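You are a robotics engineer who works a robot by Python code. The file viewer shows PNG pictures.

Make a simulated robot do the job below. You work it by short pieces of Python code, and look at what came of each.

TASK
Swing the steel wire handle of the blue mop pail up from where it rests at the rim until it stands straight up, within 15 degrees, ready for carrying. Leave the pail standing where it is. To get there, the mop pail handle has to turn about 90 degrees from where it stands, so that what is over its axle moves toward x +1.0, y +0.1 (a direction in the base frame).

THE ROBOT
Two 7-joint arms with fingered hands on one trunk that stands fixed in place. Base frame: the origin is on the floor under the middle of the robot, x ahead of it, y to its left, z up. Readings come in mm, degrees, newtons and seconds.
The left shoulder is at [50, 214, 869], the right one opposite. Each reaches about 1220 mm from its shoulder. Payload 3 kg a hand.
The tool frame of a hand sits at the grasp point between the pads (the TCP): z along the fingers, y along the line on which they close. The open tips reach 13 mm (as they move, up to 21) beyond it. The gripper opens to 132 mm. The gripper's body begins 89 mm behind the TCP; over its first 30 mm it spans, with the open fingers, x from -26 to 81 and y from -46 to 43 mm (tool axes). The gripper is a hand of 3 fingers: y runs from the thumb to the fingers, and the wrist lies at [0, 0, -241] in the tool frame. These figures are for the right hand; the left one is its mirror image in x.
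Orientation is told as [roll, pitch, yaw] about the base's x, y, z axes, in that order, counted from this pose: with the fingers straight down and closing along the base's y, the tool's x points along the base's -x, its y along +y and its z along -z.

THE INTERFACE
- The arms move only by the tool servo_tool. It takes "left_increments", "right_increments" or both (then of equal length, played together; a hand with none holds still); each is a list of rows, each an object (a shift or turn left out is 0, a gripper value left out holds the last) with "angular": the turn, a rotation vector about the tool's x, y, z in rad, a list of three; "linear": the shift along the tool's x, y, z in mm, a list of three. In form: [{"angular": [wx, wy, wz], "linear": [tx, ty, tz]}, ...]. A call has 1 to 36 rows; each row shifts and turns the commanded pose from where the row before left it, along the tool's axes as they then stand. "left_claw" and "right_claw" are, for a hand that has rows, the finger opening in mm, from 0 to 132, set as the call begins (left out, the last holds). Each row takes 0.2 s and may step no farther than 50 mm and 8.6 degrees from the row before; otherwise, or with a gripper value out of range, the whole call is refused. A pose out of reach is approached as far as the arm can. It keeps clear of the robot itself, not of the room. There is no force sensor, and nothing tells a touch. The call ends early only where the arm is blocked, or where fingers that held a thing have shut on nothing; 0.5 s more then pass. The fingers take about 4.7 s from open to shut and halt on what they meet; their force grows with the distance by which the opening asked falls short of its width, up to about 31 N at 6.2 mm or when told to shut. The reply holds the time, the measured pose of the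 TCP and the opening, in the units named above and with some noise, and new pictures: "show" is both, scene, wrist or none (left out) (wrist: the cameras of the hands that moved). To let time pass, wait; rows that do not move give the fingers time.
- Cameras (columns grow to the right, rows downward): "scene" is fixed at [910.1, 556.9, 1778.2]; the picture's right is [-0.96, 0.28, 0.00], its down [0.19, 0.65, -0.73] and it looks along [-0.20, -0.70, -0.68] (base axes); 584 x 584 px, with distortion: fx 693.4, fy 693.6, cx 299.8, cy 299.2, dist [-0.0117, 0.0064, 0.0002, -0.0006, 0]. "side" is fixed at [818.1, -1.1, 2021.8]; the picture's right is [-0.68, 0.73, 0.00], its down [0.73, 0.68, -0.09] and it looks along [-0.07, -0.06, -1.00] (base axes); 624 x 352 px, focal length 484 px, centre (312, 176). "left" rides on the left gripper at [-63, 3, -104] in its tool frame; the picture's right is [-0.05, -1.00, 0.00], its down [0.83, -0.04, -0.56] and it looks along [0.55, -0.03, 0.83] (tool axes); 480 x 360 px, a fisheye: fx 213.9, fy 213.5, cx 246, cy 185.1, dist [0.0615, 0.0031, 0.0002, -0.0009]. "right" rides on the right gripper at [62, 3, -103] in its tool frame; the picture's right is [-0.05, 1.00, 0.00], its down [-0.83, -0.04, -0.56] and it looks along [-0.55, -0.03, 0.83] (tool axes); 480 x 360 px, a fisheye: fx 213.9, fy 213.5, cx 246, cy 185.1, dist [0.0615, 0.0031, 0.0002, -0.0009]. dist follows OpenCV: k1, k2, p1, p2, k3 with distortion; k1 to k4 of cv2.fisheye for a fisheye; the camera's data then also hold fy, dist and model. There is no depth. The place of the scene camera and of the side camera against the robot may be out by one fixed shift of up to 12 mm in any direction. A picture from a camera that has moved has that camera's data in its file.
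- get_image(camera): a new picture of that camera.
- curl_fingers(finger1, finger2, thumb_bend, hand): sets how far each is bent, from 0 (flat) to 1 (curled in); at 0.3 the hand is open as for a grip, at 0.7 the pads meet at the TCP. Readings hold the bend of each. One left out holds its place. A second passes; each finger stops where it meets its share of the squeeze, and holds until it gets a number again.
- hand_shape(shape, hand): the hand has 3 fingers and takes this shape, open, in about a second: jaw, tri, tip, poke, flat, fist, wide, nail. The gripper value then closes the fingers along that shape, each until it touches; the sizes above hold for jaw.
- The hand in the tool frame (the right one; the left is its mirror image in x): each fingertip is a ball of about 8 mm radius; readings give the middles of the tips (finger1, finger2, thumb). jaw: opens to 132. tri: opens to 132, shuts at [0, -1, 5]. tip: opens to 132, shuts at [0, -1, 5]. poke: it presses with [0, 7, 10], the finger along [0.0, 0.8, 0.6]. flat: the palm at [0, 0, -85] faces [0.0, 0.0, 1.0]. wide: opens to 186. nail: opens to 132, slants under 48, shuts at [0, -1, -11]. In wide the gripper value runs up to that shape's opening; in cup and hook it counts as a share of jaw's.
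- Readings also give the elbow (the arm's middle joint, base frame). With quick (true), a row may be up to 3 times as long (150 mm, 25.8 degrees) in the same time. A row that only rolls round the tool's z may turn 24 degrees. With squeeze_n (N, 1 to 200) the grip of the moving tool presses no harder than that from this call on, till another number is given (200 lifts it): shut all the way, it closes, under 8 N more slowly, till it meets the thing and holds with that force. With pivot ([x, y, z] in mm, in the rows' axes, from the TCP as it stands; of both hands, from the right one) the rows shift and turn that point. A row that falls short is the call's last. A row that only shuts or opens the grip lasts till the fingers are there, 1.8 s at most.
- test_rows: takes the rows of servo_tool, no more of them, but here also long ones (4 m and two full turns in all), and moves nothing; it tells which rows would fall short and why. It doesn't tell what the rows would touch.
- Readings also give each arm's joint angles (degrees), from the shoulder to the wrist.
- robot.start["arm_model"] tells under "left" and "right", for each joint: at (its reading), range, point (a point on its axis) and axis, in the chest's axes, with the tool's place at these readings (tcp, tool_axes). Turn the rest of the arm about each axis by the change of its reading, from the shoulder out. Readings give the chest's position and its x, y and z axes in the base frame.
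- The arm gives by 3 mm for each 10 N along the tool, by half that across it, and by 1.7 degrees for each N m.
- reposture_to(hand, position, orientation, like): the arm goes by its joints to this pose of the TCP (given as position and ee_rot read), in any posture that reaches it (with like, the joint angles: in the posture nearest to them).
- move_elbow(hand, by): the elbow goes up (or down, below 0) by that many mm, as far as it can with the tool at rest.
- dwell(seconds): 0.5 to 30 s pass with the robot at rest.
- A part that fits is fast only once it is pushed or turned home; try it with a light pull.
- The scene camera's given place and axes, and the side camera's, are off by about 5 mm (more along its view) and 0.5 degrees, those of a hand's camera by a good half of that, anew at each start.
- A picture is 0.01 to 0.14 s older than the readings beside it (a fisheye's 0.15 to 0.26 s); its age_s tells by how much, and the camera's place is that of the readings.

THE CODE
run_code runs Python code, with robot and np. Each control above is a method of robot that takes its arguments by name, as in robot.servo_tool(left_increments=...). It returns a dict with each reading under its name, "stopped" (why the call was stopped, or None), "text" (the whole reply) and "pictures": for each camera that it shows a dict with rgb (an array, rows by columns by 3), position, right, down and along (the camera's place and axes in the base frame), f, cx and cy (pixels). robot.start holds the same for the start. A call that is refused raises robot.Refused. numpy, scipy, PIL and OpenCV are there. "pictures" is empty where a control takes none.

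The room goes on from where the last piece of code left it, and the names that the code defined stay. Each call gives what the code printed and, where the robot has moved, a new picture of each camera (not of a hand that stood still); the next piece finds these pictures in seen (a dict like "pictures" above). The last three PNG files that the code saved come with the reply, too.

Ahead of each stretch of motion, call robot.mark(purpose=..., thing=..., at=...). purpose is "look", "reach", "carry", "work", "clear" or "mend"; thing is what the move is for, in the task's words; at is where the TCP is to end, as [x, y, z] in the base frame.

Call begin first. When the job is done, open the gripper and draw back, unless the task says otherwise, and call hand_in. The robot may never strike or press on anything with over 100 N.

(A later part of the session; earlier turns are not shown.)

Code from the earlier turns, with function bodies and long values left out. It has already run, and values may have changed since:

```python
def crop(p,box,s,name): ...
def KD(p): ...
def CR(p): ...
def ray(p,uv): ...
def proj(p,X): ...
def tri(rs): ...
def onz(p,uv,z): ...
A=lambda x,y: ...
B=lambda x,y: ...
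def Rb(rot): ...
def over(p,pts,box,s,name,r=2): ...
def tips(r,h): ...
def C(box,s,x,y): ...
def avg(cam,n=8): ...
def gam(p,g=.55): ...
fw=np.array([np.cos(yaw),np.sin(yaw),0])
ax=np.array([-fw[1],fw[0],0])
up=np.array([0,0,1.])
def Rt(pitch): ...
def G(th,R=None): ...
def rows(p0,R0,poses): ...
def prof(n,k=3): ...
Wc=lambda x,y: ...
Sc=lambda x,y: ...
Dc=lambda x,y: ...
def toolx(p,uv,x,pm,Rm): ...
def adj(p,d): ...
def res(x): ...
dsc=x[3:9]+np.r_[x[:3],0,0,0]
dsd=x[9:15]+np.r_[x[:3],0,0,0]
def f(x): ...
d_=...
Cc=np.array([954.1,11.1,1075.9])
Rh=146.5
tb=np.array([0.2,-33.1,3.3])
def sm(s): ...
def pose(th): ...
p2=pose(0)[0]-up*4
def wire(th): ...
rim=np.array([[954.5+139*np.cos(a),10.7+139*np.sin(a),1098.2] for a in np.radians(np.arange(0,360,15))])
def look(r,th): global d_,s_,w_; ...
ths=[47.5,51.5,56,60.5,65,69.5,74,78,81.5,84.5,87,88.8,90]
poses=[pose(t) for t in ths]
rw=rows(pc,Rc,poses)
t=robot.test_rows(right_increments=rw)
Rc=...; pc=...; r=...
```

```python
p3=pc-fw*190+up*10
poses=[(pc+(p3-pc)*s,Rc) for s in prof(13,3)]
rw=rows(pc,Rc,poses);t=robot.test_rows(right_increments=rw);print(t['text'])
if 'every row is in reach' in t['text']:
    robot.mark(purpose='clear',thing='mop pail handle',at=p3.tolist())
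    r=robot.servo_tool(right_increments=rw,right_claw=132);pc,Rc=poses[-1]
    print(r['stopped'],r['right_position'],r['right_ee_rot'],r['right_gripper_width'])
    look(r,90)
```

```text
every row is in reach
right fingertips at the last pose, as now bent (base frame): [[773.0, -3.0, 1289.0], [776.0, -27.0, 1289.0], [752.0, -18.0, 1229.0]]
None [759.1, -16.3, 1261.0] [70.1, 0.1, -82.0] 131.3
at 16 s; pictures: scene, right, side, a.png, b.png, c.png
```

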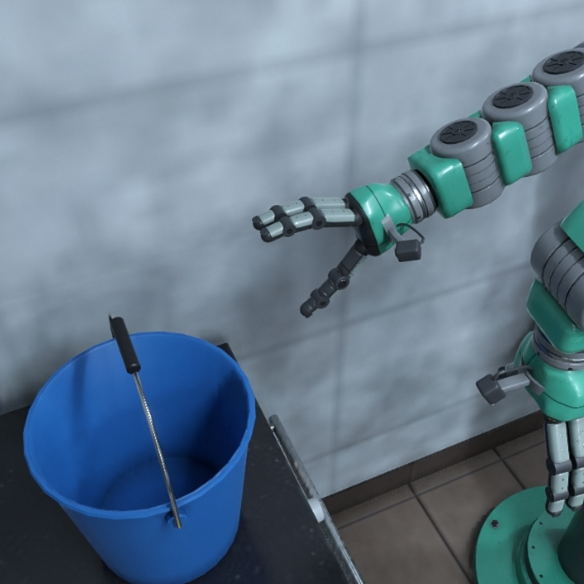

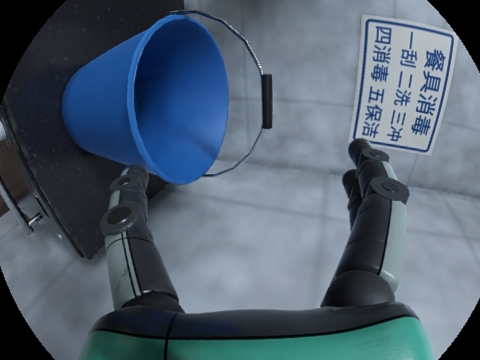

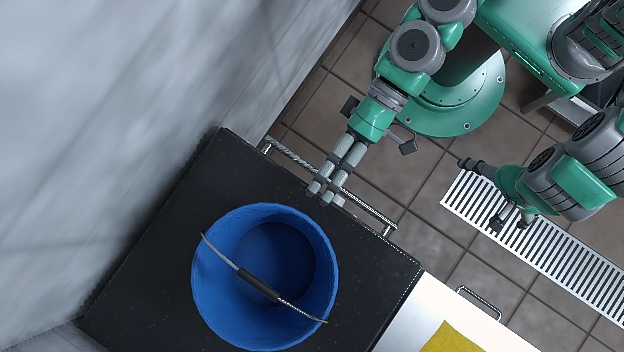

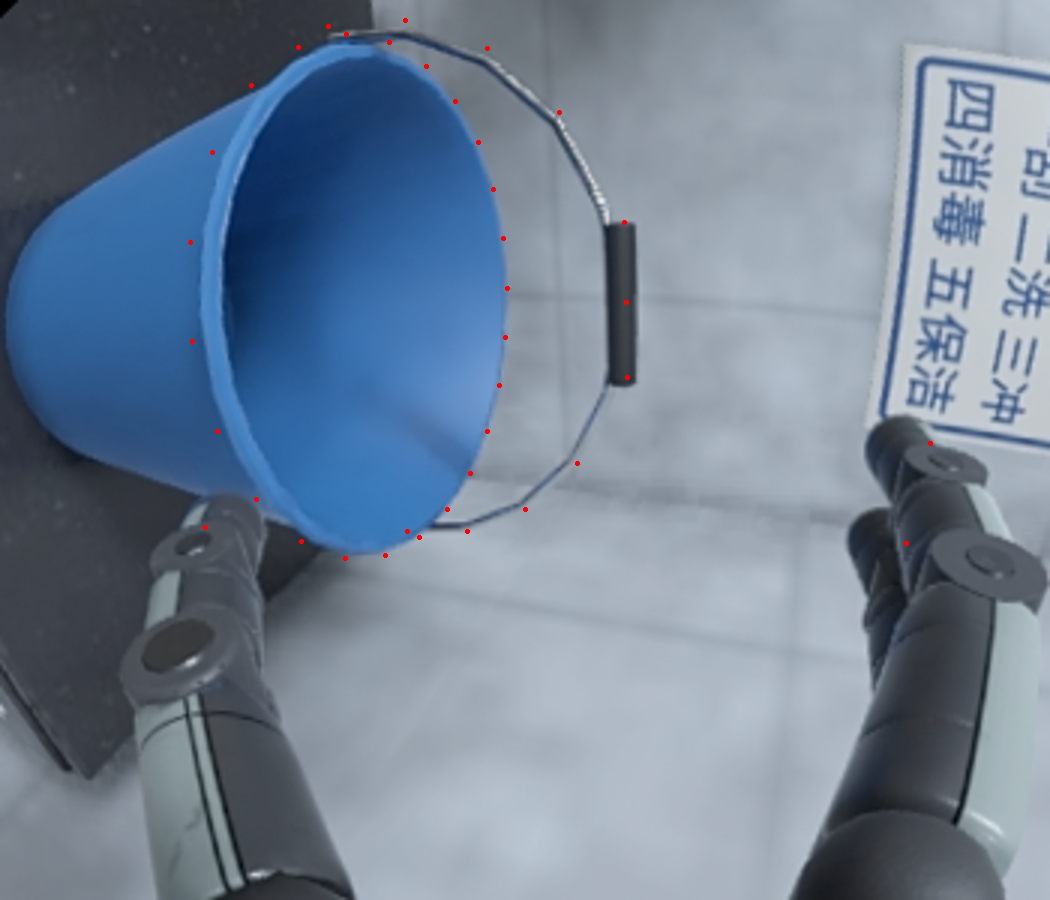

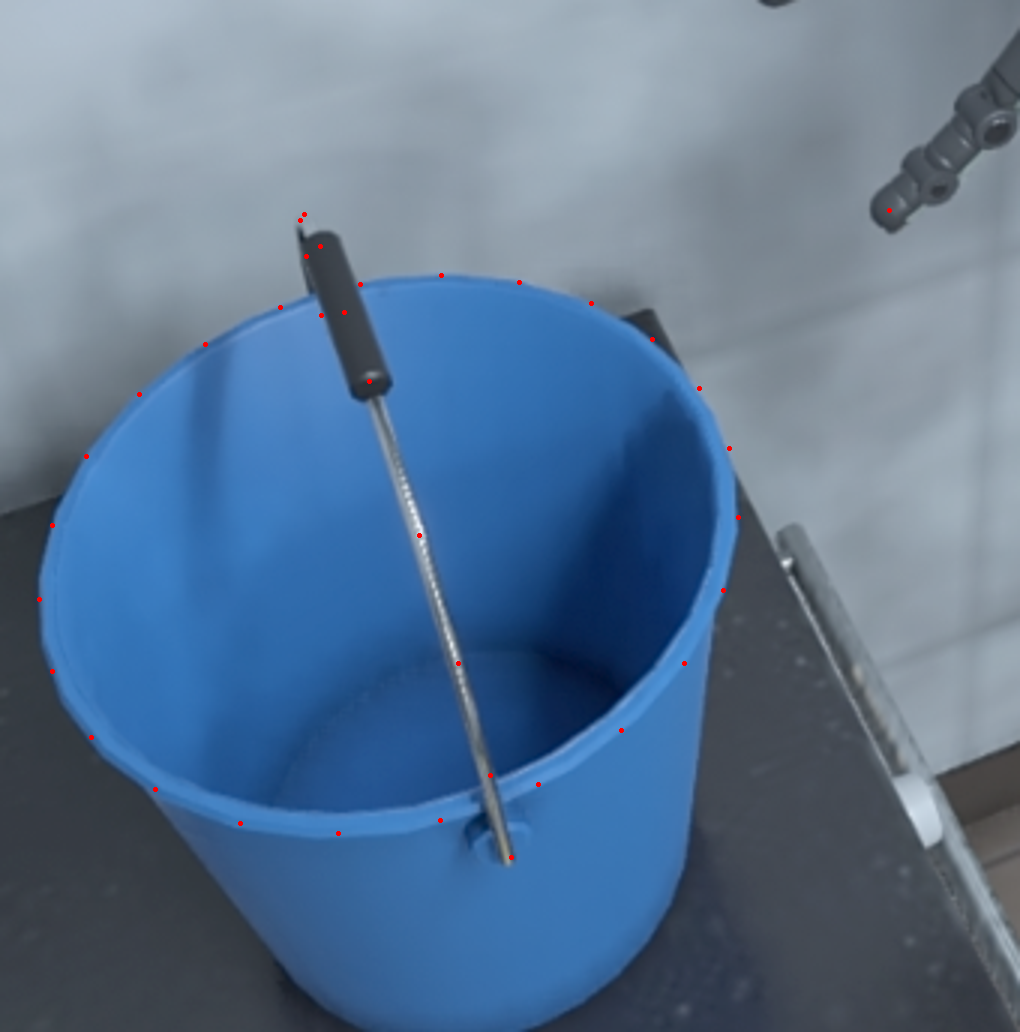

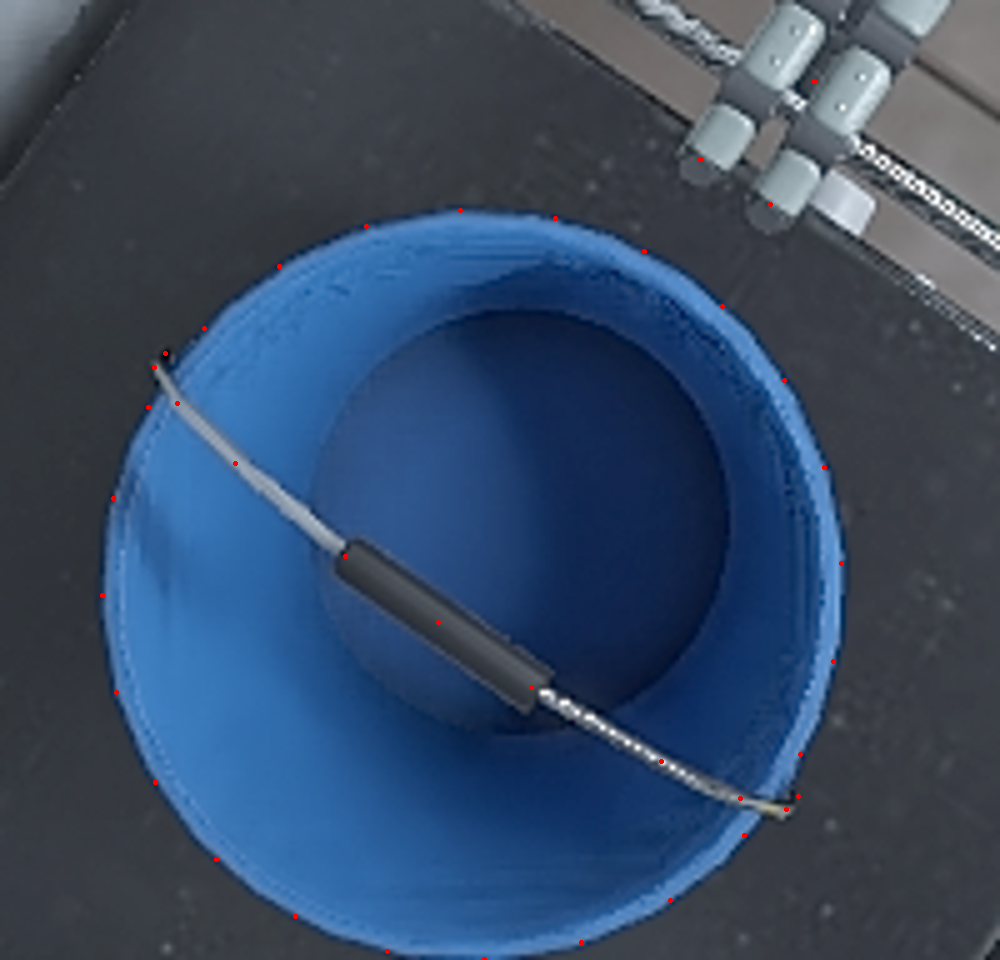

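Request:
hand_in()

```text
Handed in.
```

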